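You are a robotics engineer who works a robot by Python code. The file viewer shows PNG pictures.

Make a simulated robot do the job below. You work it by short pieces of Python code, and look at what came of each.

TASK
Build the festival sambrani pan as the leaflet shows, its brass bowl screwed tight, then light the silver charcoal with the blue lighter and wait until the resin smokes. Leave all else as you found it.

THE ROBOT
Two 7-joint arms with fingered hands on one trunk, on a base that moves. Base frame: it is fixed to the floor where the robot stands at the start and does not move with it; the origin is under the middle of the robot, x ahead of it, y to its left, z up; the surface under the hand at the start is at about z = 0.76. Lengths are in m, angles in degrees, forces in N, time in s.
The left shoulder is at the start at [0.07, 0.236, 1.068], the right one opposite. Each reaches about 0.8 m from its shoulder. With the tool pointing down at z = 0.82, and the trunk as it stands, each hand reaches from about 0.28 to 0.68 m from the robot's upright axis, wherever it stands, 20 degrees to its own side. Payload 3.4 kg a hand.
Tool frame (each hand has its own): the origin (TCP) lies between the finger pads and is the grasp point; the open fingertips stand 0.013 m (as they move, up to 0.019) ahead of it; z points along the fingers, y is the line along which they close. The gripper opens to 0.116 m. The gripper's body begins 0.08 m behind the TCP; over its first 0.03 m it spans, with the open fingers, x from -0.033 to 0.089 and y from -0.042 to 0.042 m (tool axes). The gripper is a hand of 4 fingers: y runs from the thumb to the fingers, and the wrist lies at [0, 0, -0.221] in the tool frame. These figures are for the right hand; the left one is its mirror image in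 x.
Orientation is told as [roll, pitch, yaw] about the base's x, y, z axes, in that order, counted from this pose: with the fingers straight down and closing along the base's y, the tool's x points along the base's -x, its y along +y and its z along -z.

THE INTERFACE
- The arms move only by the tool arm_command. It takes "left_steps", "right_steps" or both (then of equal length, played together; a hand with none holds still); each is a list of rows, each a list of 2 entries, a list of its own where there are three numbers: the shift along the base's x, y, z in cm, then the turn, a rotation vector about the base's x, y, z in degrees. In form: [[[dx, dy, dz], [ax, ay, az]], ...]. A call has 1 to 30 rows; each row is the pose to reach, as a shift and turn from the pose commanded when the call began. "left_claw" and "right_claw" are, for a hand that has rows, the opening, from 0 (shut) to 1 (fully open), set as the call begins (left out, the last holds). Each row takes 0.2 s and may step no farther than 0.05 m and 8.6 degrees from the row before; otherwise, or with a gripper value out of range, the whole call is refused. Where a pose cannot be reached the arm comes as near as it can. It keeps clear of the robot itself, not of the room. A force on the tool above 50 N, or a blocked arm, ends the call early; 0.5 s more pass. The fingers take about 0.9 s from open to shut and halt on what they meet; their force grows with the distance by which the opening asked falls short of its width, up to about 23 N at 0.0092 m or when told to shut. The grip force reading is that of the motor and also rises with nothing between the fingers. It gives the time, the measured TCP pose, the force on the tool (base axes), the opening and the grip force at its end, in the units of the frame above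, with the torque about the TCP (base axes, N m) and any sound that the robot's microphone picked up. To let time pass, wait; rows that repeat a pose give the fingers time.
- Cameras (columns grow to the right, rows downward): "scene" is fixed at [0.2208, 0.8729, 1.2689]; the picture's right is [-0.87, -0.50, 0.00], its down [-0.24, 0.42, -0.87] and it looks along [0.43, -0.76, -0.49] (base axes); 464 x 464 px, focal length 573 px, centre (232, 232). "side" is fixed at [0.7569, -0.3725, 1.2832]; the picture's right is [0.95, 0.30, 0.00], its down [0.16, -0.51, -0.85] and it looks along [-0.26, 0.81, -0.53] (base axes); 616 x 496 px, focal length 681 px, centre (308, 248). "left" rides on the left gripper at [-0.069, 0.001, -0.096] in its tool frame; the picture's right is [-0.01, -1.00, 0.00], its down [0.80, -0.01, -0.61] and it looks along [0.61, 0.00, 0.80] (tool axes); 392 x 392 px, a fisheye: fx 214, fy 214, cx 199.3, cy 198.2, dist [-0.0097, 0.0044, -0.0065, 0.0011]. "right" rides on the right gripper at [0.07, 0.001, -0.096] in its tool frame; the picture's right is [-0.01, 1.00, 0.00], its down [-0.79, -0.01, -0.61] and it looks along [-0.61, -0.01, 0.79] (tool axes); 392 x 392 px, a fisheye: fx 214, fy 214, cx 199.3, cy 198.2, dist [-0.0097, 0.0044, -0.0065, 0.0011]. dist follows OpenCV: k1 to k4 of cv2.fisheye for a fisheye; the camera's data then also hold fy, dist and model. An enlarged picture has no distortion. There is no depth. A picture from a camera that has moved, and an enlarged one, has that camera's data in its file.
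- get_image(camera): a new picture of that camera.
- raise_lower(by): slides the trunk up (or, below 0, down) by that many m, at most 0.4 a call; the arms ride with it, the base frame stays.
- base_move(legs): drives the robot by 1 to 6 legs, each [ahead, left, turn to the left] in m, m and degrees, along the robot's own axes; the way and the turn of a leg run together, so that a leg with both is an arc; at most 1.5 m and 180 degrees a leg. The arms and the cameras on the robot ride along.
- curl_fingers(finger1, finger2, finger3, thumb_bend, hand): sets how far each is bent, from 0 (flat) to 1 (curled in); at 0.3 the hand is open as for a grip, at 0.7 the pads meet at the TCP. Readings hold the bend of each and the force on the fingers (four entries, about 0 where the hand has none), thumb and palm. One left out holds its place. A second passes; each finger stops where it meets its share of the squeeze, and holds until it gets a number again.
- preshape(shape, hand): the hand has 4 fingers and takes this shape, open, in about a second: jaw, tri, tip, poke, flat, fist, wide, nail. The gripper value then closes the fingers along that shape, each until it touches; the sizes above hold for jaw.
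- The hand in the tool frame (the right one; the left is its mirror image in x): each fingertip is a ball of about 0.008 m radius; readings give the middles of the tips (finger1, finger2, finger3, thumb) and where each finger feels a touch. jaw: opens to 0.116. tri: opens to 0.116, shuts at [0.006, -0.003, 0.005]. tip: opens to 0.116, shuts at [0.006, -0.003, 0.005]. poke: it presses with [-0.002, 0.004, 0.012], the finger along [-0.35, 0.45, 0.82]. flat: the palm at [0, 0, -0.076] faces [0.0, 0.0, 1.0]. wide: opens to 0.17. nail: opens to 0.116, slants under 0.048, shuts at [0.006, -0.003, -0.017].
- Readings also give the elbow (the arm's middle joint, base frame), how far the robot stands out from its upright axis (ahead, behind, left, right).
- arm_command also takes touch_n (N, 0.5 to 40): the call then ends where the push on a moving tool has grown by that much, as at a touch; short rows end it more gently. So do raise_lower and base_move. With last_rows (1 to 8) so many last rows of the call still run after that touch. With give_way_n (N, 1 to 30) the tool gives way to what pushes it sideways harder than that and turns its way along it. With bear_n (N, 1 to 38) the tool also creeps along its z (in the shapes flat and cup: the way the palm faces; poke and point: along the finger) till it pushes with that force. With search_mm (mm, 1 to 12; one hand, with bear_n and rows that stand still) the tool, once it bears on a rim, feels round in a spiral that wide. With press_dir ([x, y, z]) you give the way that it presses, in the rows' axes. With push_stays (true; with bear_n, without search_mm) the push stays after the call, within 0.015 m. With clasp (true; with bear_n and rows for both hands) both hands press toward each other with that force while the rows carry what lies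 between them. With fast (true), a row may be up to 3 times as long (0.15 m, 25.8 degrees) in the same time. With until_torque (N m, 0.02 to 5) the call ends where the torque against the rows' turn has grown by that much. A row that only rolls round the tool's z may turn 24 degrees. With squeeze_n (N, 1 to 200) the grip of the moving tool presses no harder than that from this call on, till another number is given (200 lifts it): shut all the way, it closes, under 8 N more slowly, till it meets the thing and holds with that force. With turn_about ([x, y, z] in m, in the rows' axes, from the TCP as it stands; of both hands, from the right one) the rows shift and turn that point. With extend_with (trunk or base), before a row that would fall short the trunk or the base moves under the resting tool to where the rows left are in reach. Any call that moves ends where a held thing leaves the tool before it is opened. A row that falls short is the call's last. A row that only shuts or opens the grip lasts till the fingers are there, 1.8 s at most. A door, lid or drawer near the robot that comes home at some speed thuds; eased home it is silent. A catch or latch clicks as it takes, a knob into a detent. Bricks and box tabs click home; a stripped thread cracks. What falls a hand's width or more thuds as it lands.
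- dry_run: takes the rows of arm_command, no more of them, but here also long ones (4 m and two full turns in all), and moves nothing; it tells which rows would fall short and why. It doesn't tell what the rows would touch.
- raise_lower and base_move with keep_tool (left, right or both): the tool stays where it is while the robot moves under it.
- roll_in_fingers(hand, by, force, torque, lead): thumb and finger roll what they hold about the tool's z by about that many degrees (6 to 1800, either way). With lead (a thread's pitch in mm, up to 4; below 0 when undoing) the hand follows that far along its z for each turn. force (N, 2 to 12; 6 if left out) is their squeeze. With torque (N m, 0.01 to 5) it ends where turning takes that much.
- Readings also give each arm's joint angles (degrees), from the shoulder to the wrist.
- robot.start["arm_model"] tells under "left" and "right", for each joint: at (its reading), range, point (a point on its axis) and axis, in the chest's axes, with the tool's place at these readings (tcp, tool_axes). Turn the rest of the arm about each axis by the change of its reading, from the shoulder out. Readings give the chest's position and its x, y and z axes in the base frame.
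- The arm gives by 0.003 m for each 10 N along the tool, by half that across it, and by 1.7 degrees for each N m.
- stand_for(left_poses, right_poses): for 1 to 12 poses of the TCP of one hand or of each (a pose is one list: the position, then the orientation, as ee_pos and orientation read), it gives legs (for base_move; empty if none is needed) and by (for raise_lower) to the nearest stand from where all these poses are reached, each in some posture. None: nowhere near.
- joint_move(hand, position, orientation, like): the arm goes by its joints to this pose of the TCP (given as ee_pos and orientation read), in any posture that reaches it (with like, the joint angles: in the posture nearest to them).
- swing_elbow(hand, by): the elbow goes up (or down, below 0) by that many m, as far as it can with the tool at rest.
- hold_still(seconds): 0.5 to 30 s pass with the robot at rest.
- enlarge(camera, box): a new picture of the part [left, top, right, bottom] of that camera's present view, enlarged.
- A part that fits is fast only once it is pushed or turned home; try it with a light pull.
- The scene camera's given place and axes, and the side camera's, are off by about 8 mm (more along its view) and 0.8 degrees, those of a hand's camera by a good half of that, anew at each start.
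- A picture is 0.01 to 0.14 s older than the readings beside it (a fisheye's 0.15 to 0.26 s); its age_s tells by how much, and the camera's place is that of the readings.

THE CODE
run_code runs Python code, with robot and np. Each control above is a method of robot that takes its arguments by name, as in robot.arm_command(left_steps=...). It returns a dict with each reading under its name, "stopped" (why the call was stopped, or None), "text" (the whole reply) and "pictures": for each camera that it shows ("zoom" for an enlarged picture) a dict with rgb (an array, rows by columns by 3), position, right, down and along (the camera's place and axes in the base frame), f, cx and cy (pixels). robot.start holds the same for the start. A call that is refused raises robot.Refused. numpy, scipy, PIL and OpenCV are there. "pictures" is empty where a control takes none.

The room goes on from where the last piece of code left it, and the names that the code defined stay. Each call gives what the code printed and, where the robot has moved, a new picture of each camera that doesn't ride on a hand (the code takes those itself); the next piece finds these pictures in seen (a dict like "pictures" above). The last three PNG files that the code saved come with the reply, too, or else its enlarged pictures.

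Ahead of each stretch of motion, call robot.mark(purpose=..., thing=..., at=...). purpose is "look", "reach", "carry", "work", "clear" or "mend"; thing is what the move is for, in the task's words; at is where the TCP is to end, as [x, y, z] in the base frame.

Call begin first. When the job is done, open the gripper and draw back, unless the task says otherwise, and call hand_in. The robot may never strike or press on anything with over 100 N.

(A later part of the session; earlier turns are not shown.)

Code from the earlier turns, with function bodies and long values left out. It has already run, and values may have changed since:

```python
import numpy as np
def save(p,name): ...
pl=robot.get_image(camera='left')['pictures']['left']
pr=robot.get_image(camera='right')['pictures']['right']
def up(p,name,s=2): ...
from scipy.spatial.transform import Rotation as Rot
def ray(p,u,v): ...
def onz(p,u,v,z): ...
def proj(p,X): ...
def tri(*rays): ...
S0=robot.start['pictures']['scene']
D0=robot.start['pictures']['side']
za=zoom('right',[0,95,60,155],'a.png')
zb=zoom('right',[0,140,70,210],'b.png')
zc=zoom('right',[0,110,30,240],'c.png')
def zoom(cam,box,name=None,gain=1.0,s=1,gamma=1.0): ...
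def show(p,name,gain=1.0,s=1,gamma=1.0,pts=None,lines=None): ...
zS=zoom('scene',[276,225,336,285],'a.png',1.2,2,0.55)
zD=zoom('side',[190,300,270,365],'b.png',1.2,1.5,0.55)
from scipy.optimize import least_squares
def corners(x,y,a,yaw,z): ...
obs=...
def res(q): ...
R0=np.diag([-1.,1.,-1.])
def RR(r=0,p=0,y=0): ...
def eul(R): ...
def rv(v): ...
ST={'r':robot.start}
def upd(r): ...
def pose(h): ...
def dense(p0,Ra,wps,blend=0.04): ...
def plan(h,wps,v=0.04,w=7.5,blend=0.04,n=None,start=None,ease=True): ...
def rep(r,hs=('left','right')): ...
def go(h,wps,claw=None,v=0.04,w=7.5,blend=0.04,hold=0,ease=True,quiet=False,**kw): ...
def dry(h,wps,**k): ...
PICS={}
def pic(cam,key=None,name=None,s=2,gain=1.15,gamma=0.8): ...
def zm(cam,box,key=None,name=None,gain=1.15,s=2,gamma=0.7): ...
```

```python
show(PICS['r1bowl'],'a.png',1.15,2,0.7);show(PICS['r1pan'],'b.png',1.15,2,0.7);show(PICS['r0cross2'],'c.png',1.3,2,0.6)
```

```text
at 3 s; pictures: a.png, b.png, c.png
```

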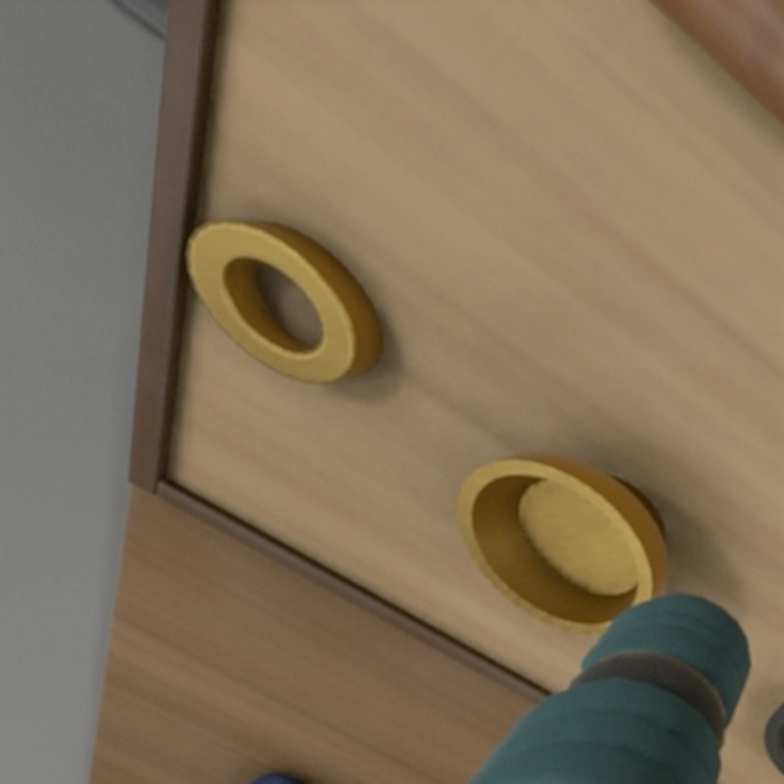

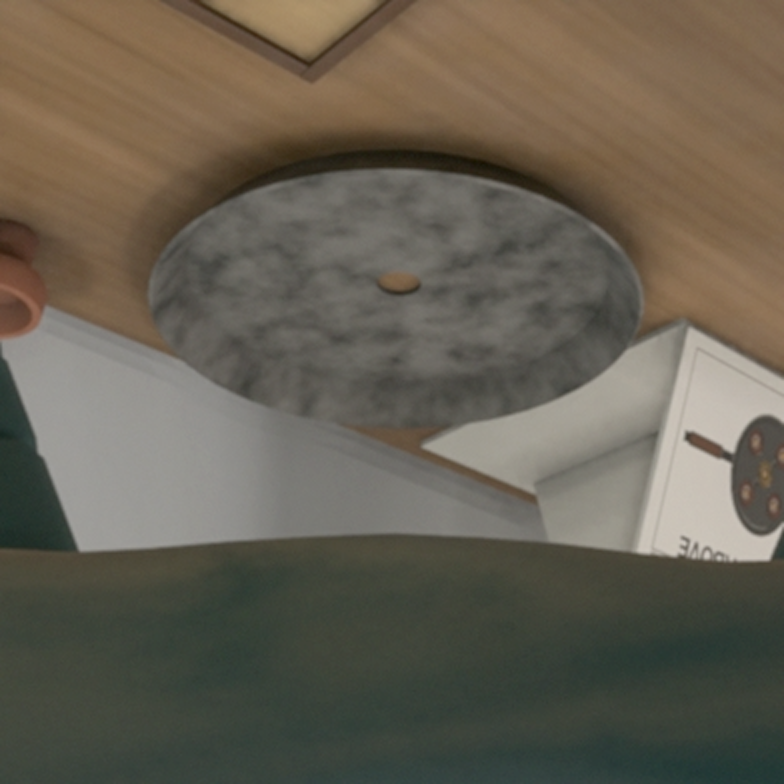

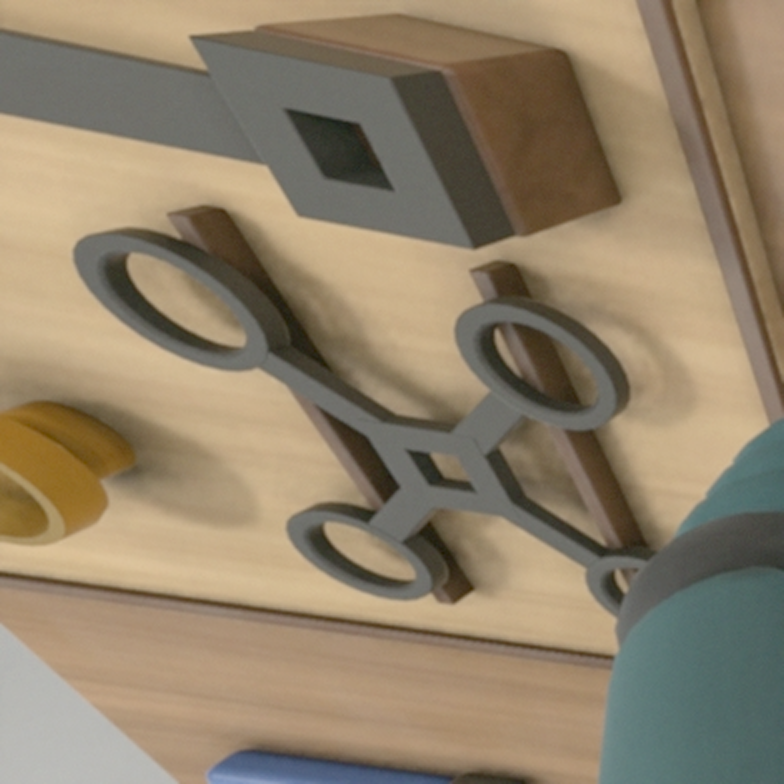

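```python
OBS={}  # name -> list of (pic key,u,v)
def ob(name,key,u,v,s=2): OBS.setdefault(name,[]).append((key,u/s,v/s))
def T(name): return tri(*[ray(PICS[k],u,v) for k,u,v in OBS[name]])
for n,a,b in [('h0',(191,36),(306,266)),('h1',(391,78),(462,431)),('h2',(474,248),(262,590)),('h3',(299,215),(106,451)),
              ('hh0',(285,108),(294,377)),('hh1',(359,123),(355,437)),('hh2',(393,191),(276,504)),('hh3',(324,178),(215,445)),
              ]:
    ob(n,'r0cross2',*a);ob(n,'r1head',*b);print(n,T(n))
for n,a,b in [('c0',(404,447),(398,404)),('c1',(453,453),(442,433)),('c2',(477,492),(411,466)),('c3',(429,485),(366,437))]:
    ob(n,'r0cross2',*a);ob(n,'r1cross',*b);print(n,T(n))
ob('t2near','r0head',290,26,1);ob('t2near','r1head',750,223);print(T('t2near'))
zH=np.mean([T('h%d'%i)[0][2] for i in range(4)])
H=np.array([onz(PICS['r1head'],*OBS['h%d'%i][1][1:],zH) for i in range(4)]);print(H,H.mean(0),np.linalg.norm(H-np.roll(H,1,0),axis=1))
HH=np.array([onz(PICS['r1head'],*OBS['hh%d'%i][1][1:],zH) for i in range(4)]);print(HH.mean(0),np.linalg.norm(HH-np.roll(HH,1,0),axis=1))
e=[onz(PICS['r1grip'],u/2,v/2,zH-0.006) for u,v in [(413,180),(403,257),(760,537),(737,573)]]
print(e); d=(e[0]+e[1])/2-H.mean(0); print(np.linalg.norm(d[:2]),np.degrees(np.arctan2(d[1],d[0])),np.linalg.norm(e[0]-e[1]),np.linalg.norm(((e[2]+e[3])/2-H.mean(0))[:2]))
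print('pan hole',tri(ray(PICS['r1pan'],399/2,282/2),ray(pr,268/2,541/2),ray(S0,219,197)))
```

```text
h0 (array([ 0.3559, -0.2139,  0.8134]), [0.002, 0.002])
h1 (array([ 0.364 , -0.1771,  0.8135]), [0.002, 0.002])
h2 (array([ 0.4007, -0.1859,  0.8134]), [0.0021, 0.0021])
h3 (array([ 0.3927, -0.2222,  0.8137]), [0.0023, 0.0023])
hh0 (array([ 0.3696, -0.205 ,  0.814 ]), [0.002, 0.002])
hh1 (array([ 0.3726, -0.1908,  0.814 ]), [0.0019, 0.0019])
hh2 (array([ 0.3871, -0.1943,  0.8144]), [0.0021, 0.0021])
hh3 (array([ 0.384 , -0.2085,  0.8141]), [0.0019, 0.0019])
c0 (array([ 0.4736, -0.2905,  0.7846]), [0.0023, 0.0023])
c1 (array([ 0.4764, -0.2765,  0.7842]), [0.0024, 0.0024])
c2 (array([ 0.4915, -0.2798,  0.784 ]), [0.0019, 0.0019])
c3 (array([ 0.4885, -0.2942,  0.784 ]), [0.0019, 0.0019])
(array([ 0.3205, -0.1342,  0.7692]), [0.0022, 0.0022])
[[ 0.3579 -0.2139  0.8135]
 [ 0.366  -0.177   0.8135]
 [ 0.4029 -0.1856  0.8135]
 [ 0.3952 -0.2219  0.8135]] [ 0.3805 -0.1996  0.8135] [0.0381 0.0378 0.0379 0.0371]
[ 0.3806 -0.1992  0.8135] [0.0149 0.0146 0.0151 0.0149]
[array([ 0.312 , -0.4652,  0.8075]), array([ 0.3299, -0.4693,  0.8075]), array([ 0.3398, -0.343 ,  0.8075]), array([ 0.3569, -0.3473,  0.8075])]
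0.27419338643254487 -102.54204816953163 0.018388516614362926 0.1490756161997746
pan hole (array([ 0.7858, -0.0942,  0.7346]), [0.0146, 0.0244, 0.0176])
at 3 s; pictures: none, as the robot has not moved
```

```python
r=go('right',[((0.3405,-0.375,0.865),RR(0,0,77.5))],claw=0.55)
p=pic('right','r2','a.png')
zm('right',[150,190,250,290],'r2head','b.png')
zm('right',[0,180,170,350],'r2cross','c.png');
```

```text
t 5.2 stopped: None
  right [0.34, -0.3758, 0.8642] [0.0, -0.2, 77.2] F [0.1, -0.8, -0.4] T [0.0, 0.0, -0.03] w 0.0634 g 0.1 ff [0.0, 0.0, 0.0, 0.0, 0.1, 0.1]
  | right joints allow a turn about the tool's z of: [300.0, -30.0]
at 5 s; pictures: scene, side, a.png, b.png, c.png
```

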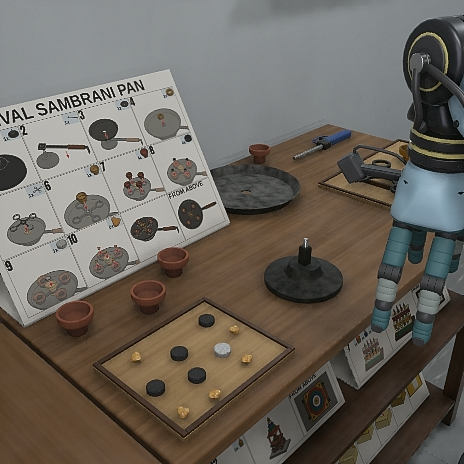

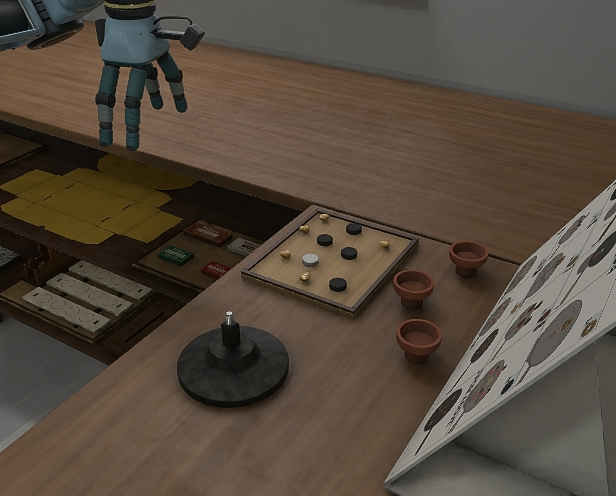

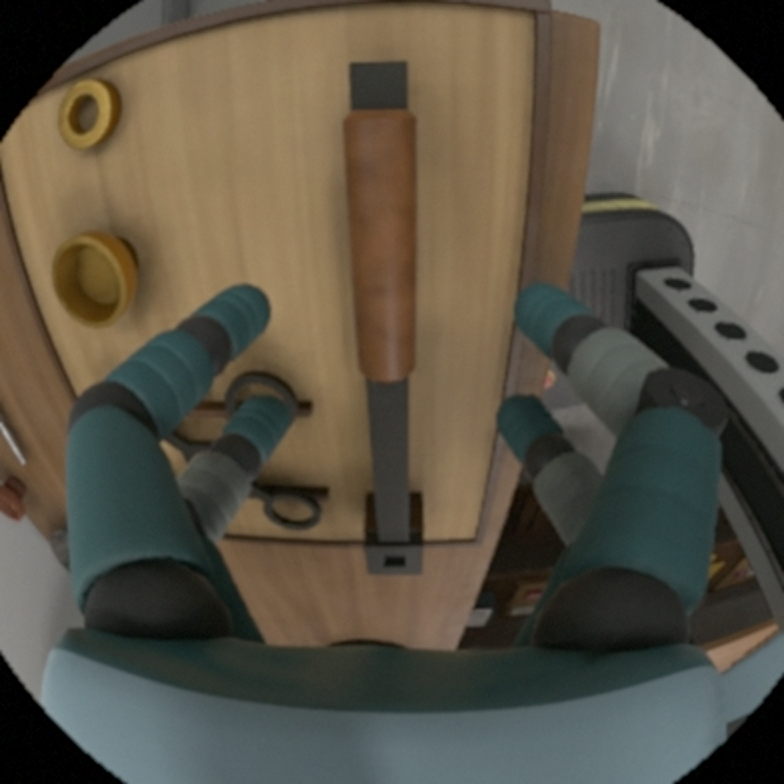

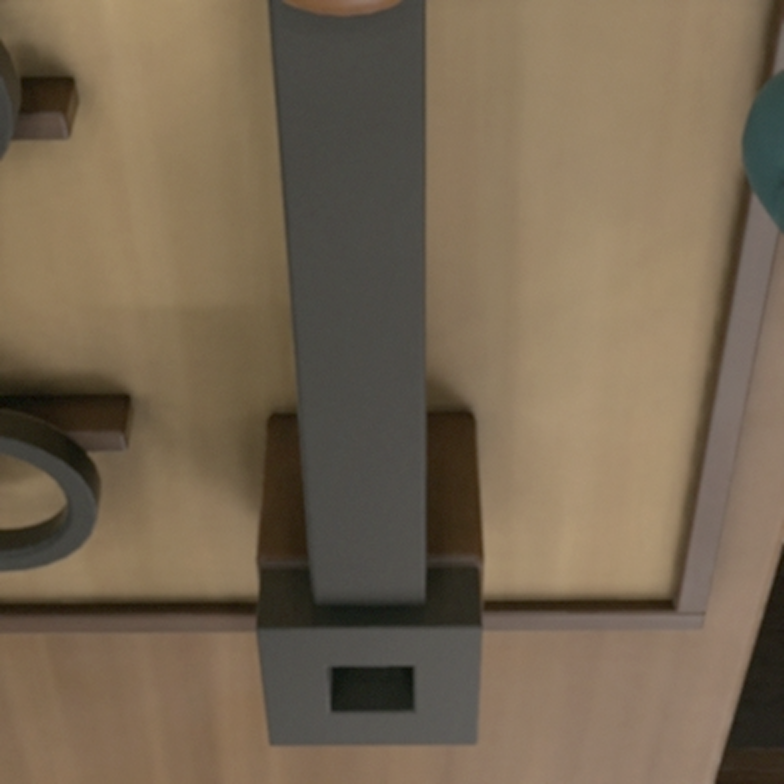

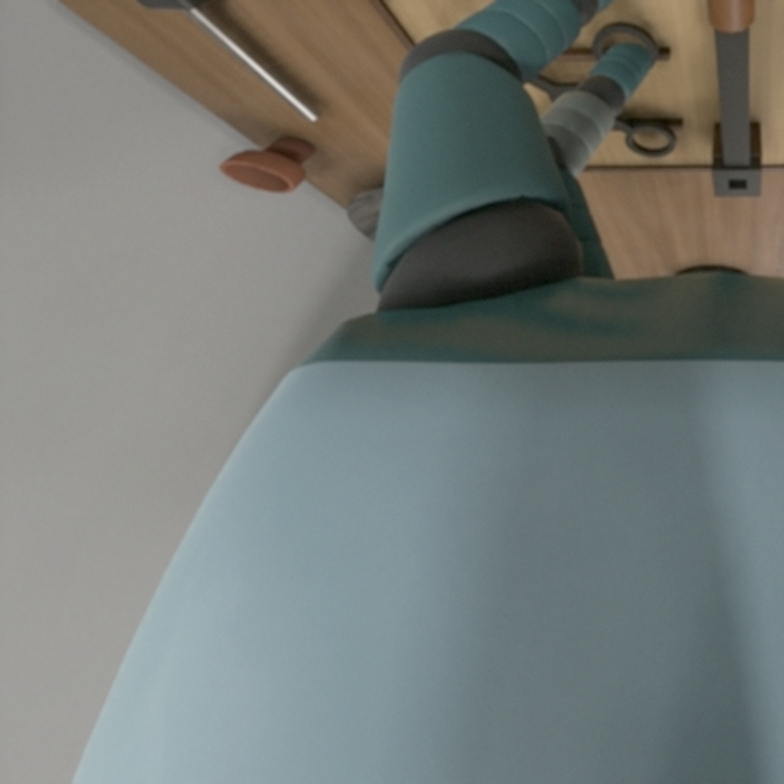

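```python
zm('right',[150,15,230,95],'r2end','a.png')
zm('right',[15,30,95,170],'r2bowl','b.png')
zm('right',[110,120,290,240],'r2tips','c.png');print(ST['r']['right_fingertips'])
```

```text
[[0.0195, 0.0401, 0.0048], [-0.0187, 0.0404, 0.005], [-0.0189, -0.0401, 0.0054], [0.0194, -0.0396, 0.005]]
at 5 s; pictures: a.png, b.png, c.png
```

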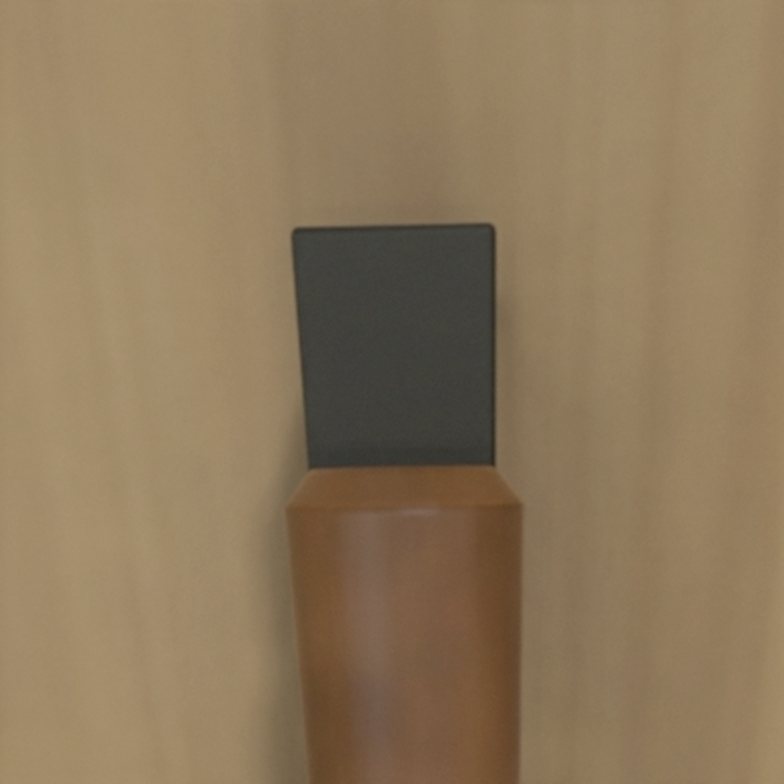

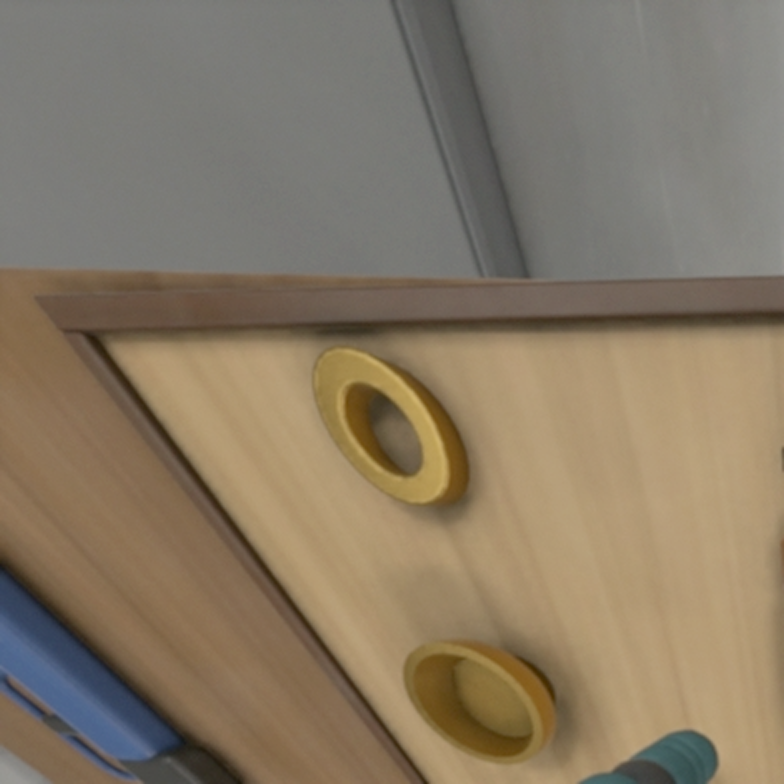

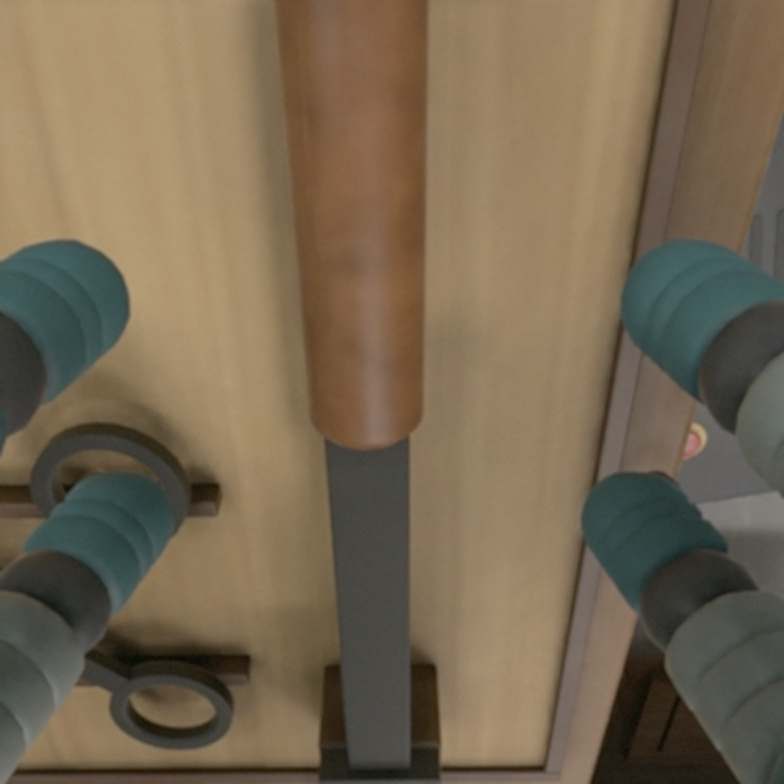

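```python
S0['cam']='scene';D0['cam']='side';zS['cam']='scene';zD['cam']='side'
PICS.update(S0=S0,D0=D0,zS=zS,zD=zD)
for n,a in [('h3',(257,629)),('h0',(482,626)),('h1',(477,744)),('h2',(270,745))]: pass
# r2head: camera on the grip side; left = +x side
for n,a in [('h3',(257,629)),('h0',(482,626)),('h1',(477,744)),('h2',(270,745)),('hh3',(330,666)),('hh0',(415,666)),('hh1',(415,711)),('hh2',(332,712)),('t2near',(705,613))]:
    ob(n,'r2head',*a)
OBS['t2near']=OBS['t2near'][:2]
ob('e0','r1grip',413,180);ob('e1','r1grip',403,257);ob('e0','r2end',495,224);ob('e1','r2end',292,228)
ob('t2fr','r1bowl',129,482);ob('t2fr','r2bowl',35,296)
ob('ring','r1bowl',273,304);ob('ring','r2bowl',383,428)
ob('stud','zS',463.5,213);ob('stud','zD',454.5,152,1.5);ob('stud','r0',563,421)
for p,s,k,l,uv in obs:
    if k in (0,2): ob('post%d%d'%(k,l),'zS' if p is zS else 'zD',*uv,s)
CAL={c:np.zeros(6) for c in ('scene','side','left','right')}
def cal(p,q=None,dn=None):
    q=CAL[p['cam']] if q is None else q
    A=np.array([p['right'],p['down'],p['along']]).T
    U,_,Vt=np.linalg.svd(A);A=U@Vt
    pos=np.array(p['position'])+A@q[:3]; A=A@Rot.from_rotvec(q[3:]).as_matrix()
    if dn is not None:
        Rn=Rot.from_rotvec(dn[3:]).as_matrix(); c=p['tcp'][0]
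        pos=c+Rn@(pos-c)+dn[:3]; A=Rn@A
    o=dict(p);o.update(position=pos,right=A[:,0],down=A[:,1],along=A[:,2]);return o
p=PICS['r2tips'];tp,tR=p['tcp']
for t in [(0.019,0.040,0.005),(-0.019,0.040,0.005),(-0.019,-0.040,0.005),(0.019,-0.040,0.005)]:
    X=tp+tR@np.array(t);print(t,proj(p,X)*2, 2*p['f']*0.008/((X-p['position'])@p['along']))
# mount pose as given
for k in ('r0','r1','r2'):
    p=PICS[k];tp,tR=p['tcp'];print(tR.T@(p['position']-tp),tR.T@p['along'],tR.T@p['right'])
zm('scene',[310,140,410,210],'St2','a.png');zm('scene',[195,135,305,225],'Span','b.png');zm('scene',[285,120,360,175],'Slighter','c.png');
```

```text
(0.019, 0.04, 0.005) [687.8291 301.7189] 60.13650909669528
(-0.019, 0.04, 0.005) [638.3918 519.3062] 49.755790214011505
(-0.019, -0.04, 0.005) [141.772  522.9779] 49.57467851791045
(0.019, -0.04, 0.005) [ 87.8359 307.1097] 59.87214286590256
[ 0.0708  0.     -0.0945] [-0.6083 -0.0073  0.7937] [-0.008  1.     0.003]
[ 0.0701 -0.0001 -0.0961] [-0.6068 -0.0088  0.7947] [-0.0128  0.9999  0.0013]
[ 0.0683  0.0006 -0.0968] [-0.6072 -0.0061  0.7944] [-0.0098  0.9999  0.0001]
at 5 s; pictures: a.png, b.png, c.png
```

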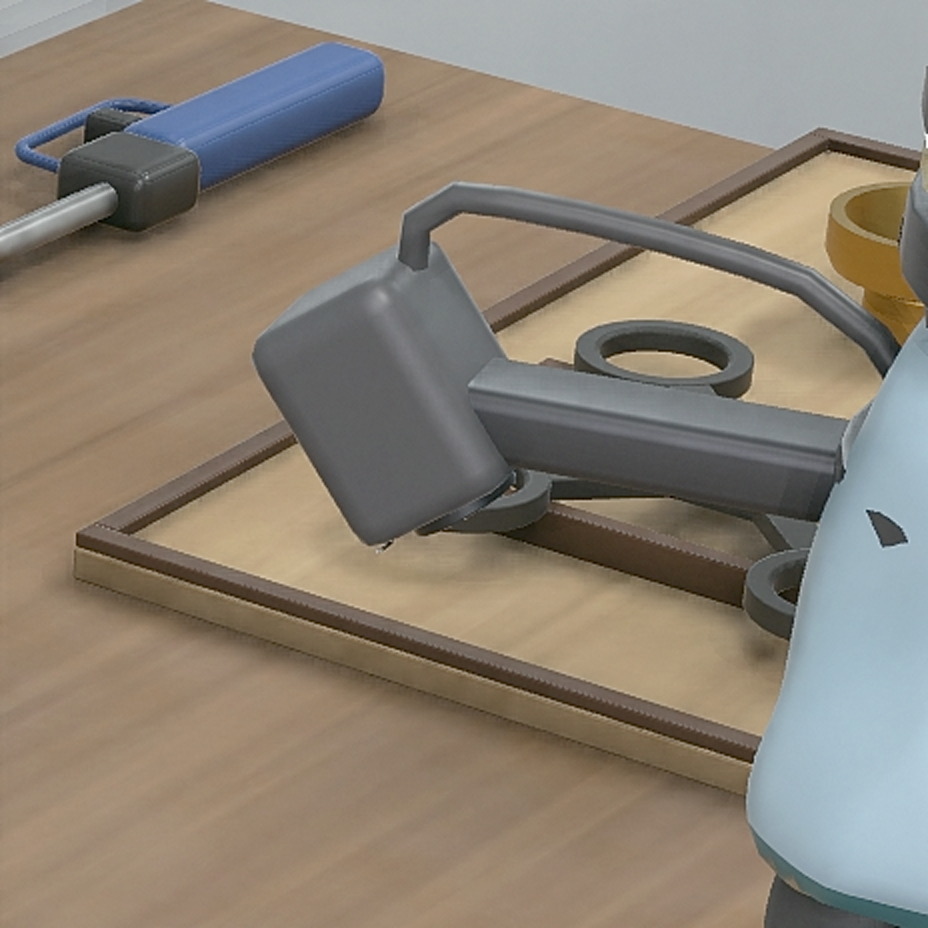

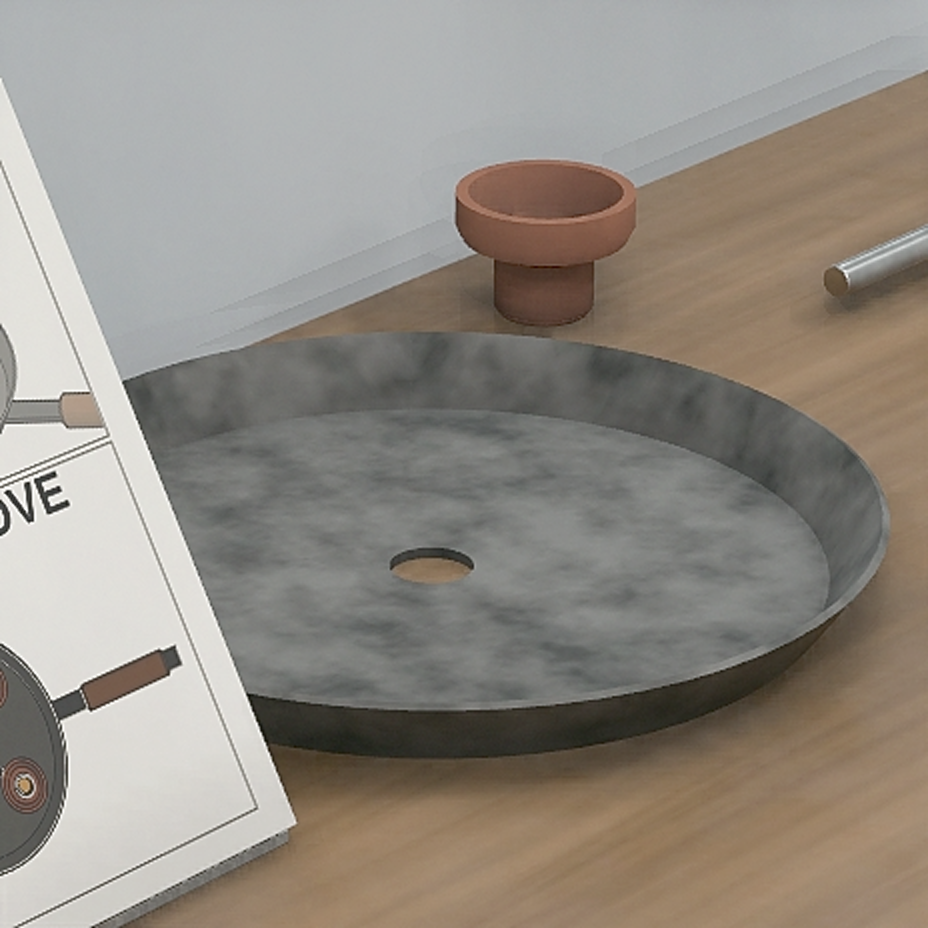

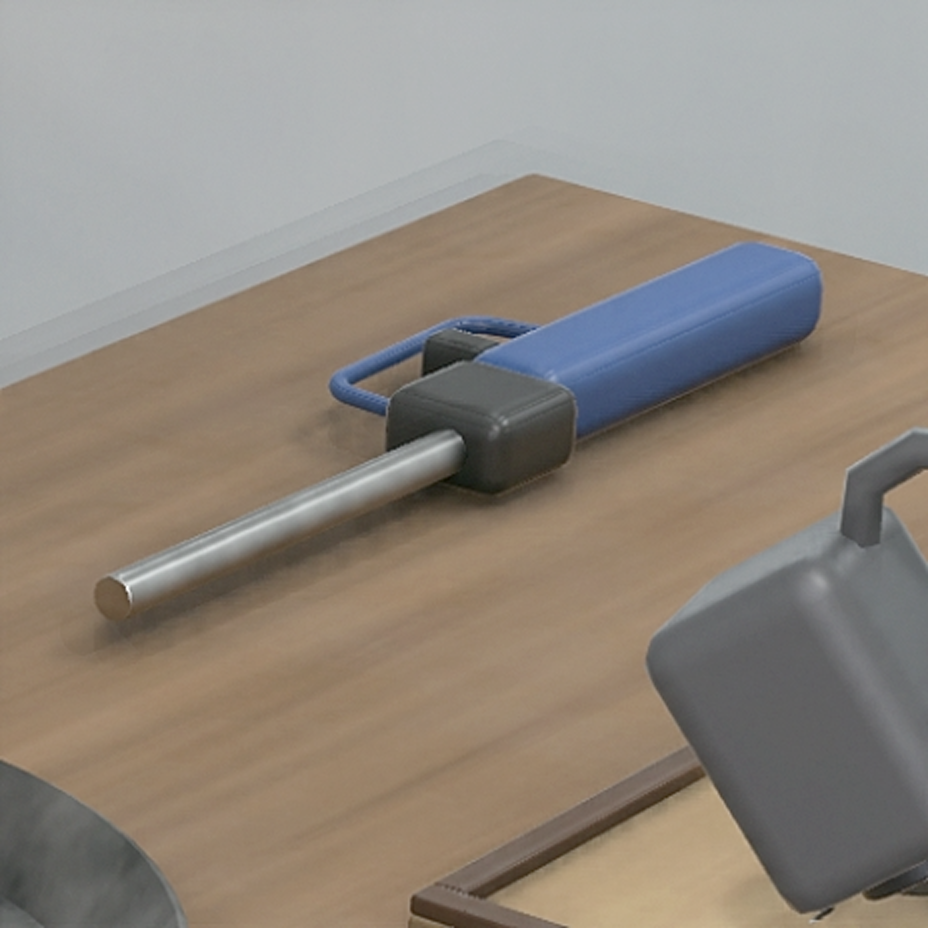

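```python
ob('t2fl','St2',77,533);ob('t2fl','r1cross',484,769);ob('t2fl','r1pan',309,83)
ob('t2fr','St2',820,127)
ob('panhole','Span',432,565.5);ob('panhole','r1pan',399,282);ob('panhole','r0',268,541)
ob('ltip','Slighter',113,598);ob('ltip','r2cross',315,117)
ob('leafr','Span',297,824);ob('leafr','r1pan',688,324)
TIPS=[('r2tips',(0.019,0.040,0.005),(683,300)),('r2tips',(-0.019,0.040,0.005),(633,521)),('r2tips',(-0.019,-0.040,0.005),(126,523)),('r2tips',(0.019,-0.040,0.005),(69,301))]
MOUNT={'right':(np.array([0.0698,0.0005,-0.0959]),None)}
def BA(names=None,verbose=True,sp=0.0004,sr=0.0012):
    names=[n for n in (names or OBS) if len(OBS[n])>=2]
    cams=['scene','side','left','right']
    groups={}
    for n in names:
        for k,u,v in OBS[n]:
            p=PICS[k]
            if 'tcp' in p: groups.setdefault((p['cam'],)+tuple(np.round(p['position'],4)),len(groups))
    X0=[tri(*[ray(cal(PICS[k]),u,v) for k,u,v in OBS[n]])[0] for n in names]
    x0=np.concatenate([np.concatenate([CAL[c] for c in cams]),np.zeros(6*len(groups)),np.ravel(X0)])
    lab=[]
    def res(x,l=False):
        q={c:x[6*i:6*i+6] for i,c in enumerate(cams)};g=x[24:24+6*len(groups)].reshape(-1,6);X=x[24+6*len(groups):].reshape(-1,3)
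        r=[];cache={}
        def C(k):
            if k not in cache:
                p=PICS[k];key=(p['cam'],)+tuple(np.round(p['position'],4))
                cache[k]=cal(p,q[p['cam']],g[groups[key]] if key in groups else None)
            return cache[k]
        for n,Xi in zip(names,X):
            for k,u,v in OBS[n]:
                p=C(k);sig=max(0.7,p['f']*0.0005)
                e=(proj(p,Xi)-(u,v))/sig;r+=list(e)
                if l: lab.append((n,k,e.round(1)))
        for k,t,uv in TIPS:
            p=PICS[k];tp,tR=tcp_from_cam(p);e=(proj(cal(p,q[p['cam']]),tp+tR@np.array(t))-np.array(uv)/2)/(p['f']*0.006);r+=list(e)
            if l: lab.append(('tip',k,e.round(1)))
        for c in cams:
            a,b=(0.006,0.009) if c in('scene','side') else (0.003,0.005)
            r+=list(q[c][:3]/a)+list(q[c][3:]/b)
        r+=list((g/np.array([sp]*3+[sr]*3)).ravel())
        return np.array(r)
    f=least_squares(res,x0,loss='soft_l1',f_scale=2.0,x_scale=0.001)
    res(f.x,True)
    for i,c in enumerate(cams): CAL[c]=f.x[6*i:6*i+6]
    PT.update({n:X for n,X in zip(names,f.x[24+6*len(groups):].reshape(-1,3))})
    if verbose:
        print('cost',f.cost,len(f.fun))
        for c in cams: print(c,(CAL[c][:3]*1000).round(1),np.degrees(CAL[c][3:]).round(2))
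        for l in lab:
            if np.abs(l[2]).max()>1.8: print(l)
        print('pose dev max',np.abs(f.x[24:24+6*len(groups)].reshape(-1,6)).max(0))
PT={}
def mount_avg(cam):
    ts=[];Rs=[];seenp=set()
    for p in PICS.values():
        if p['cam']==cam and tuple(p['position']) not in seenp:
            seenp.add(tuple(p['position']));tp,tR=p['tcp']
            ts.append(tR.T@(p['position']-tp));Rs.append(tR.T@np.array([p['right'],p['down'],p['along']]).T)
    MOUNT[cam]=(np.mean(ts,0),Rot.from_matrix(np.array(Rs)).mean().as_matrix());return len(ts),np.std(ts,0)
def tcp_from_cam(p):
    t,Rm=MOUNT[p['cam']];A=np.array([p['right'],p['down'],p['along']]).T
    R=Rot.from_matrix(A@Rm.T).as_matrix();return np.array(p['position'])-R@t,R
print(mount_avg('right'))
BA()
for n in PT: print(n,PT[n])
```

```text
(3, array([0.001 , 0.0003, 0.001 ]))
cost 18.661516447913133 178
scene [ 4.1  2.6 -3.2] [ 0.28 -0.06  0.18]
side [-1.3  2.8 -0.7] [-0.27 -0.12 -0.03]
left [-0. -0.  0.] [-0. -0.  0.]
right [2.  2.2 3. ] [ 0.22  0.23 -0.35]
pose dev max [0.0004 0.0002 0.0004 0.0005 0.0011 0.0014]
h0 [ 0.3588 -0.211   0.8132]
h1 [ 0.3666 -0.1743  0.8131]
h2 [ 0.4032 -0.1825  0.8131]
h3 [ 0.3955 -0.2188  0.8134]
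hh0 [ 0.3722 -0.202   0.8135]
hh1 [ 0.3752 -0.1879  0.8134]
hh2 [ 0.3896 -0.1911  0.8137]
hh3 [ 0.3866 -0.2052  0.8135]
c0 [ 0.4767 -0.2861  0.7838]
c1 [ 0.4794 -0.2722  0.7834]
c2 [ 0.4944 -0.2752  0.783 ]
c3 [ 0.4916 -0.2897  0.7831]
t2near [ 0.3227 -0.1323  0.7691]
e0 [ 0.3155 -0.4579  0.8123]
e1 [ 0.3334 -0.4618  0.8125]
t2fr [ 0.5397 -0.5471  0.7725]
ring [ 0.4601 -0.5002  0.7786]
stud [0.4996 0.148  0.8321]
post00 [0.509  0.1517 0.7883]
post20 [0.4903 0.1446 0.7883]
post01 [0.509  0.1516 0.817 ]
post21 [0.4905 0.1443 0.8171]
t2fl [ 0.6159 -0.1971  0.77  ]
panhole [ 0.7363 -0.0957  0.7601]
ltip [ 0.7185 -0.3001  0.7693]
leafr [0.6957 0.0433 0.7619]
at 5 s; pictures: none, as the robot has not moved
```

```python
def circ(c,r,n=None,N=48):
    n=np.array([0,0,1.]) if n is None else np.array(n,float)/np.linalg.norm(n)
    a=np.cross(n,[1,0,0] if abs(n[0])<0.9 else [0,1,0]);a/=np.linalg.norm(a);b=np.cross(n,a)
    return [np.array(c)+r*(a*np.cos(t)+b*np.sin(t)) for t in np.linspace(0,2*np.pi,N+1)]
hc=np.mean([PT['h%d'%i] for i in range(4)],0);he=(PT['e0']+PT['e1'])/2
d=he-hc;d[2]=0;d/=np.linalg.norm(d);print(hc,d)
# axis from silhouettes: plane through each camera
def plane(p,a,b,s=2):
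    o,d1=ray(p,a[0]/s,a[1]/s);_,d2=ray(p,b[0]/s,b[1]/s);n=np.cross(d1,d2);return o,n/np.linalg.norm(n)
P1=cal(PICS['r1grip']);P2=cal(PICS['r2tips'])
pls=[plane(P1,(492,246),(759,522)),plane(P1,(460,324),(728,570)),plane(P2,(277,5),(313,410)),plane(P2,(428,5),(423,410))]
side_=np.array([-d[1],d[0],0])
def rs(q):
    c=hc+d*0.19+side_*q[0];c[2]=q[1]
    return [abs((c-o)@n)-q[2] for o,n in pls]
f=least_squares(rs,[0,0.808,0.011]);print(f.x,f.fun)
L=[]
for s in (0.146,0.25):
    c=hc+d*s+side_*f.x[0];c[2]=f.x[1];L.append(circ(c,f.x[2],d))
show(P1,'a.png',1.15,2,0.7,lines=L);show(P2,'b.png',1.15,2,0.7,lines=L)
```

```text
[ 0.381  -0.1966  0.8132] [-0.21   -0.9777  0.    ]
[0.0004 0.8012 0.0123] [-0.0002 -0.0003  0.0003  0.0002]
at 5 s; pictures: a.png, b.png
```

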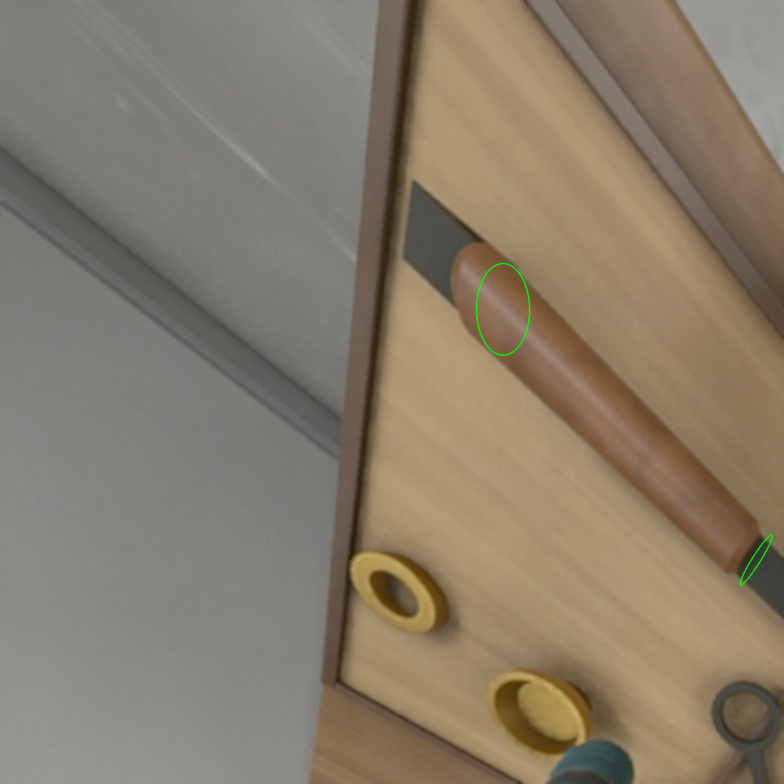

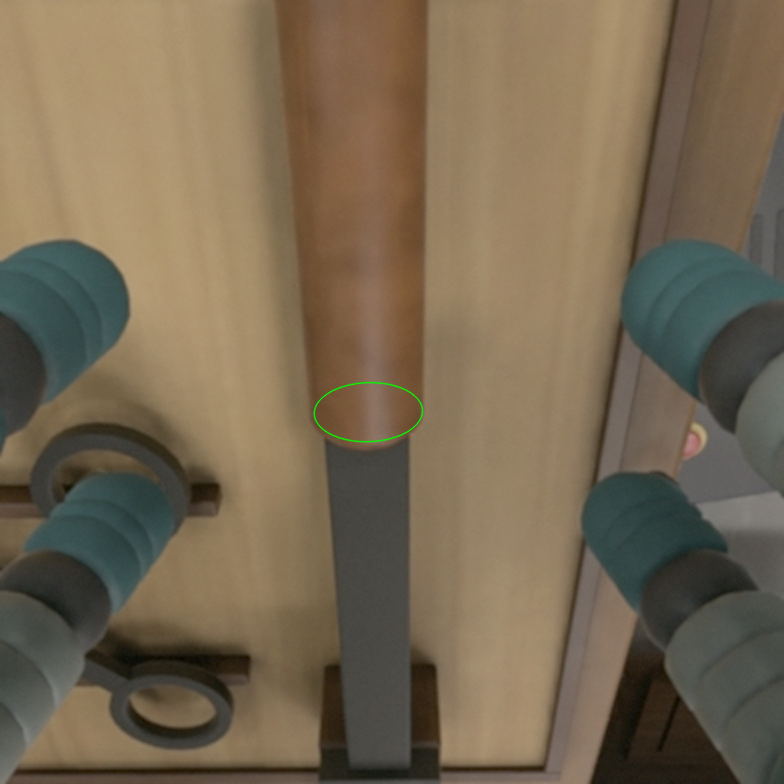

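```python
g=hc+d*0.178; g[2]=0.8100
robot.mark(purpose='reach',thing='handle',at=list(map(float,g)))
r=go('right',[(g,RR(0,0,77.9))],v=0.025)
def grip(h,claw,**kw):
    r=upd(robot.arm_command(**{h+'_steps':[[[0,0,0],[0,0,0]]],h+'_claw':float(claw)},**kw));rep(r,(h,));print('  tips',r[h+'_fingertips']);return r
r=grip('right',0)
p=pic('right','r3','a.png')
```

```text
t 6.5 stopped: None
  right [0.3433, -0.3693, 0.8104] [-0.3, 0.2, 77.7] F [-0.5, 0.7, -0.5] T [0.02, 0.07, 0.01] w 0.0635 g 0.1 ff [0.0, 0.1, 0.0, 0.1, 0.1, 0.0]
  | right joints allow a turn about the tool's z of: [300.0, -30.0]
t 9.7 stopped: None
  right [0.3435, -0.3689, 0.81] [-0.3, 0.2, 77.7] F [0.0, -0.5, 0.1] T [0.01, 0.04, 0.01] w 0.0215 g 22.6 ff [21.5, 20.9, 19.9, 0.1, 22.7, 0.0]
  | right joints allow a turn about the tool's z of: [300.0, -30.0]
  tips [[0.019, 0.017, 0.0045], [-0.0189, 0.0167, 0.0039], [-0.0182, -0.0173, 0.0038], [0.0189, -0.0168, 0.0045]]
at 10 s; pictures: scene, side, a.png
```

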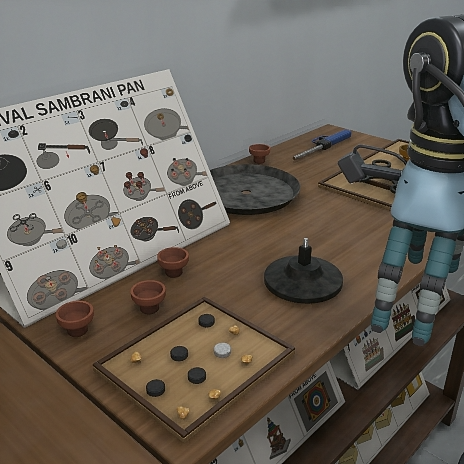

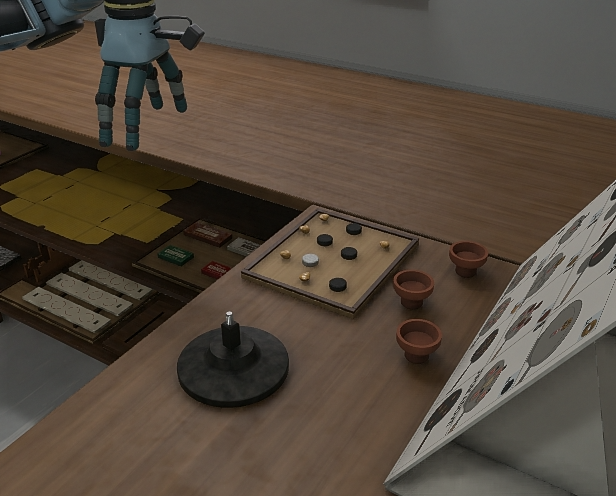

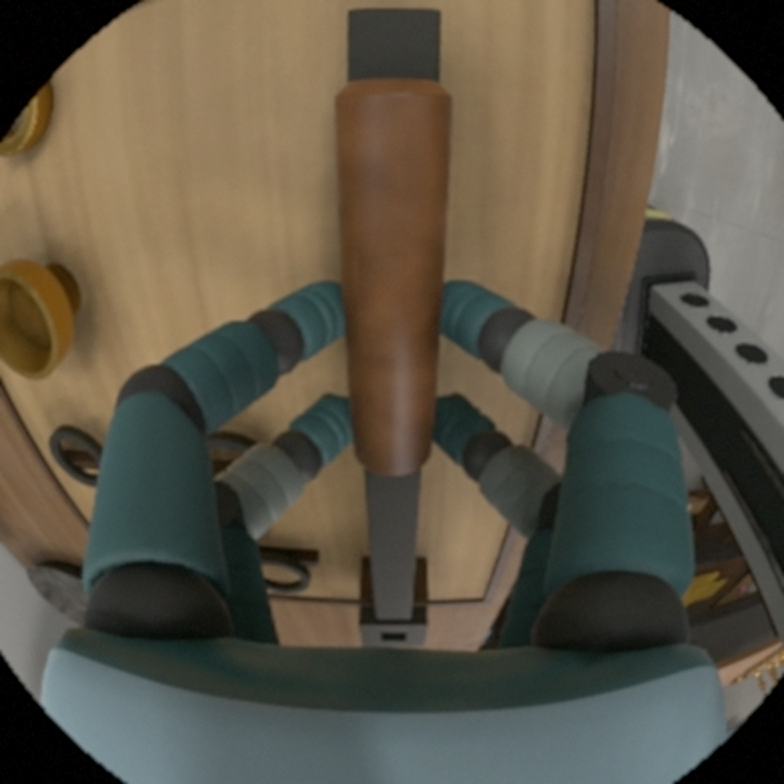

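```python
z=zm('right',[160,280,235,335],'r3head')
tp,tR=pose('right'); head_t=tR.T@(hc-tp); print(head_t)
POST=PT['stud'][:2].copy()
Rt=RR(0,0,65.9)
tgt=np.array([POST[0],POST[1],0.872])-Rt@head_t
robot.mark(purpose='carry',thing='handle',at=list(map(float,tgt-[0,0,0.07])))
r=go('right',[(tp+[0,0,0.085],tR),(tgt+[0,-0.03,0.02],Rt),(tgt,Rt)],v=0.035)
zm('scene',[270,185,360,275],'Sh','a.png',gamma=0.6);zm('side',[170,250,290,350],'Dh','b.png',s=1.5,gamma=0.6);zm('right',[160,280,235,335],'r4head','c.png');
```

```text
[-0.1763  0.     -0.0038]
t 13.4 stopped: None
  right [0.4272, -0.0122, 0.8687] [0.3, 0.1, 66.5] F [-0.4, 0.1, -2.3] T [-0.12, 0.05, 0.01] w 0.0214 g 23.0 ff [20.9, 20.2, 19.9, 0.0, 21.2, 0.1]
  | right joints allow a turn about the tool's z of: [250.0, -90.0]
at 13 s; pictures: scene, side, a.png, b.png, c.png
```

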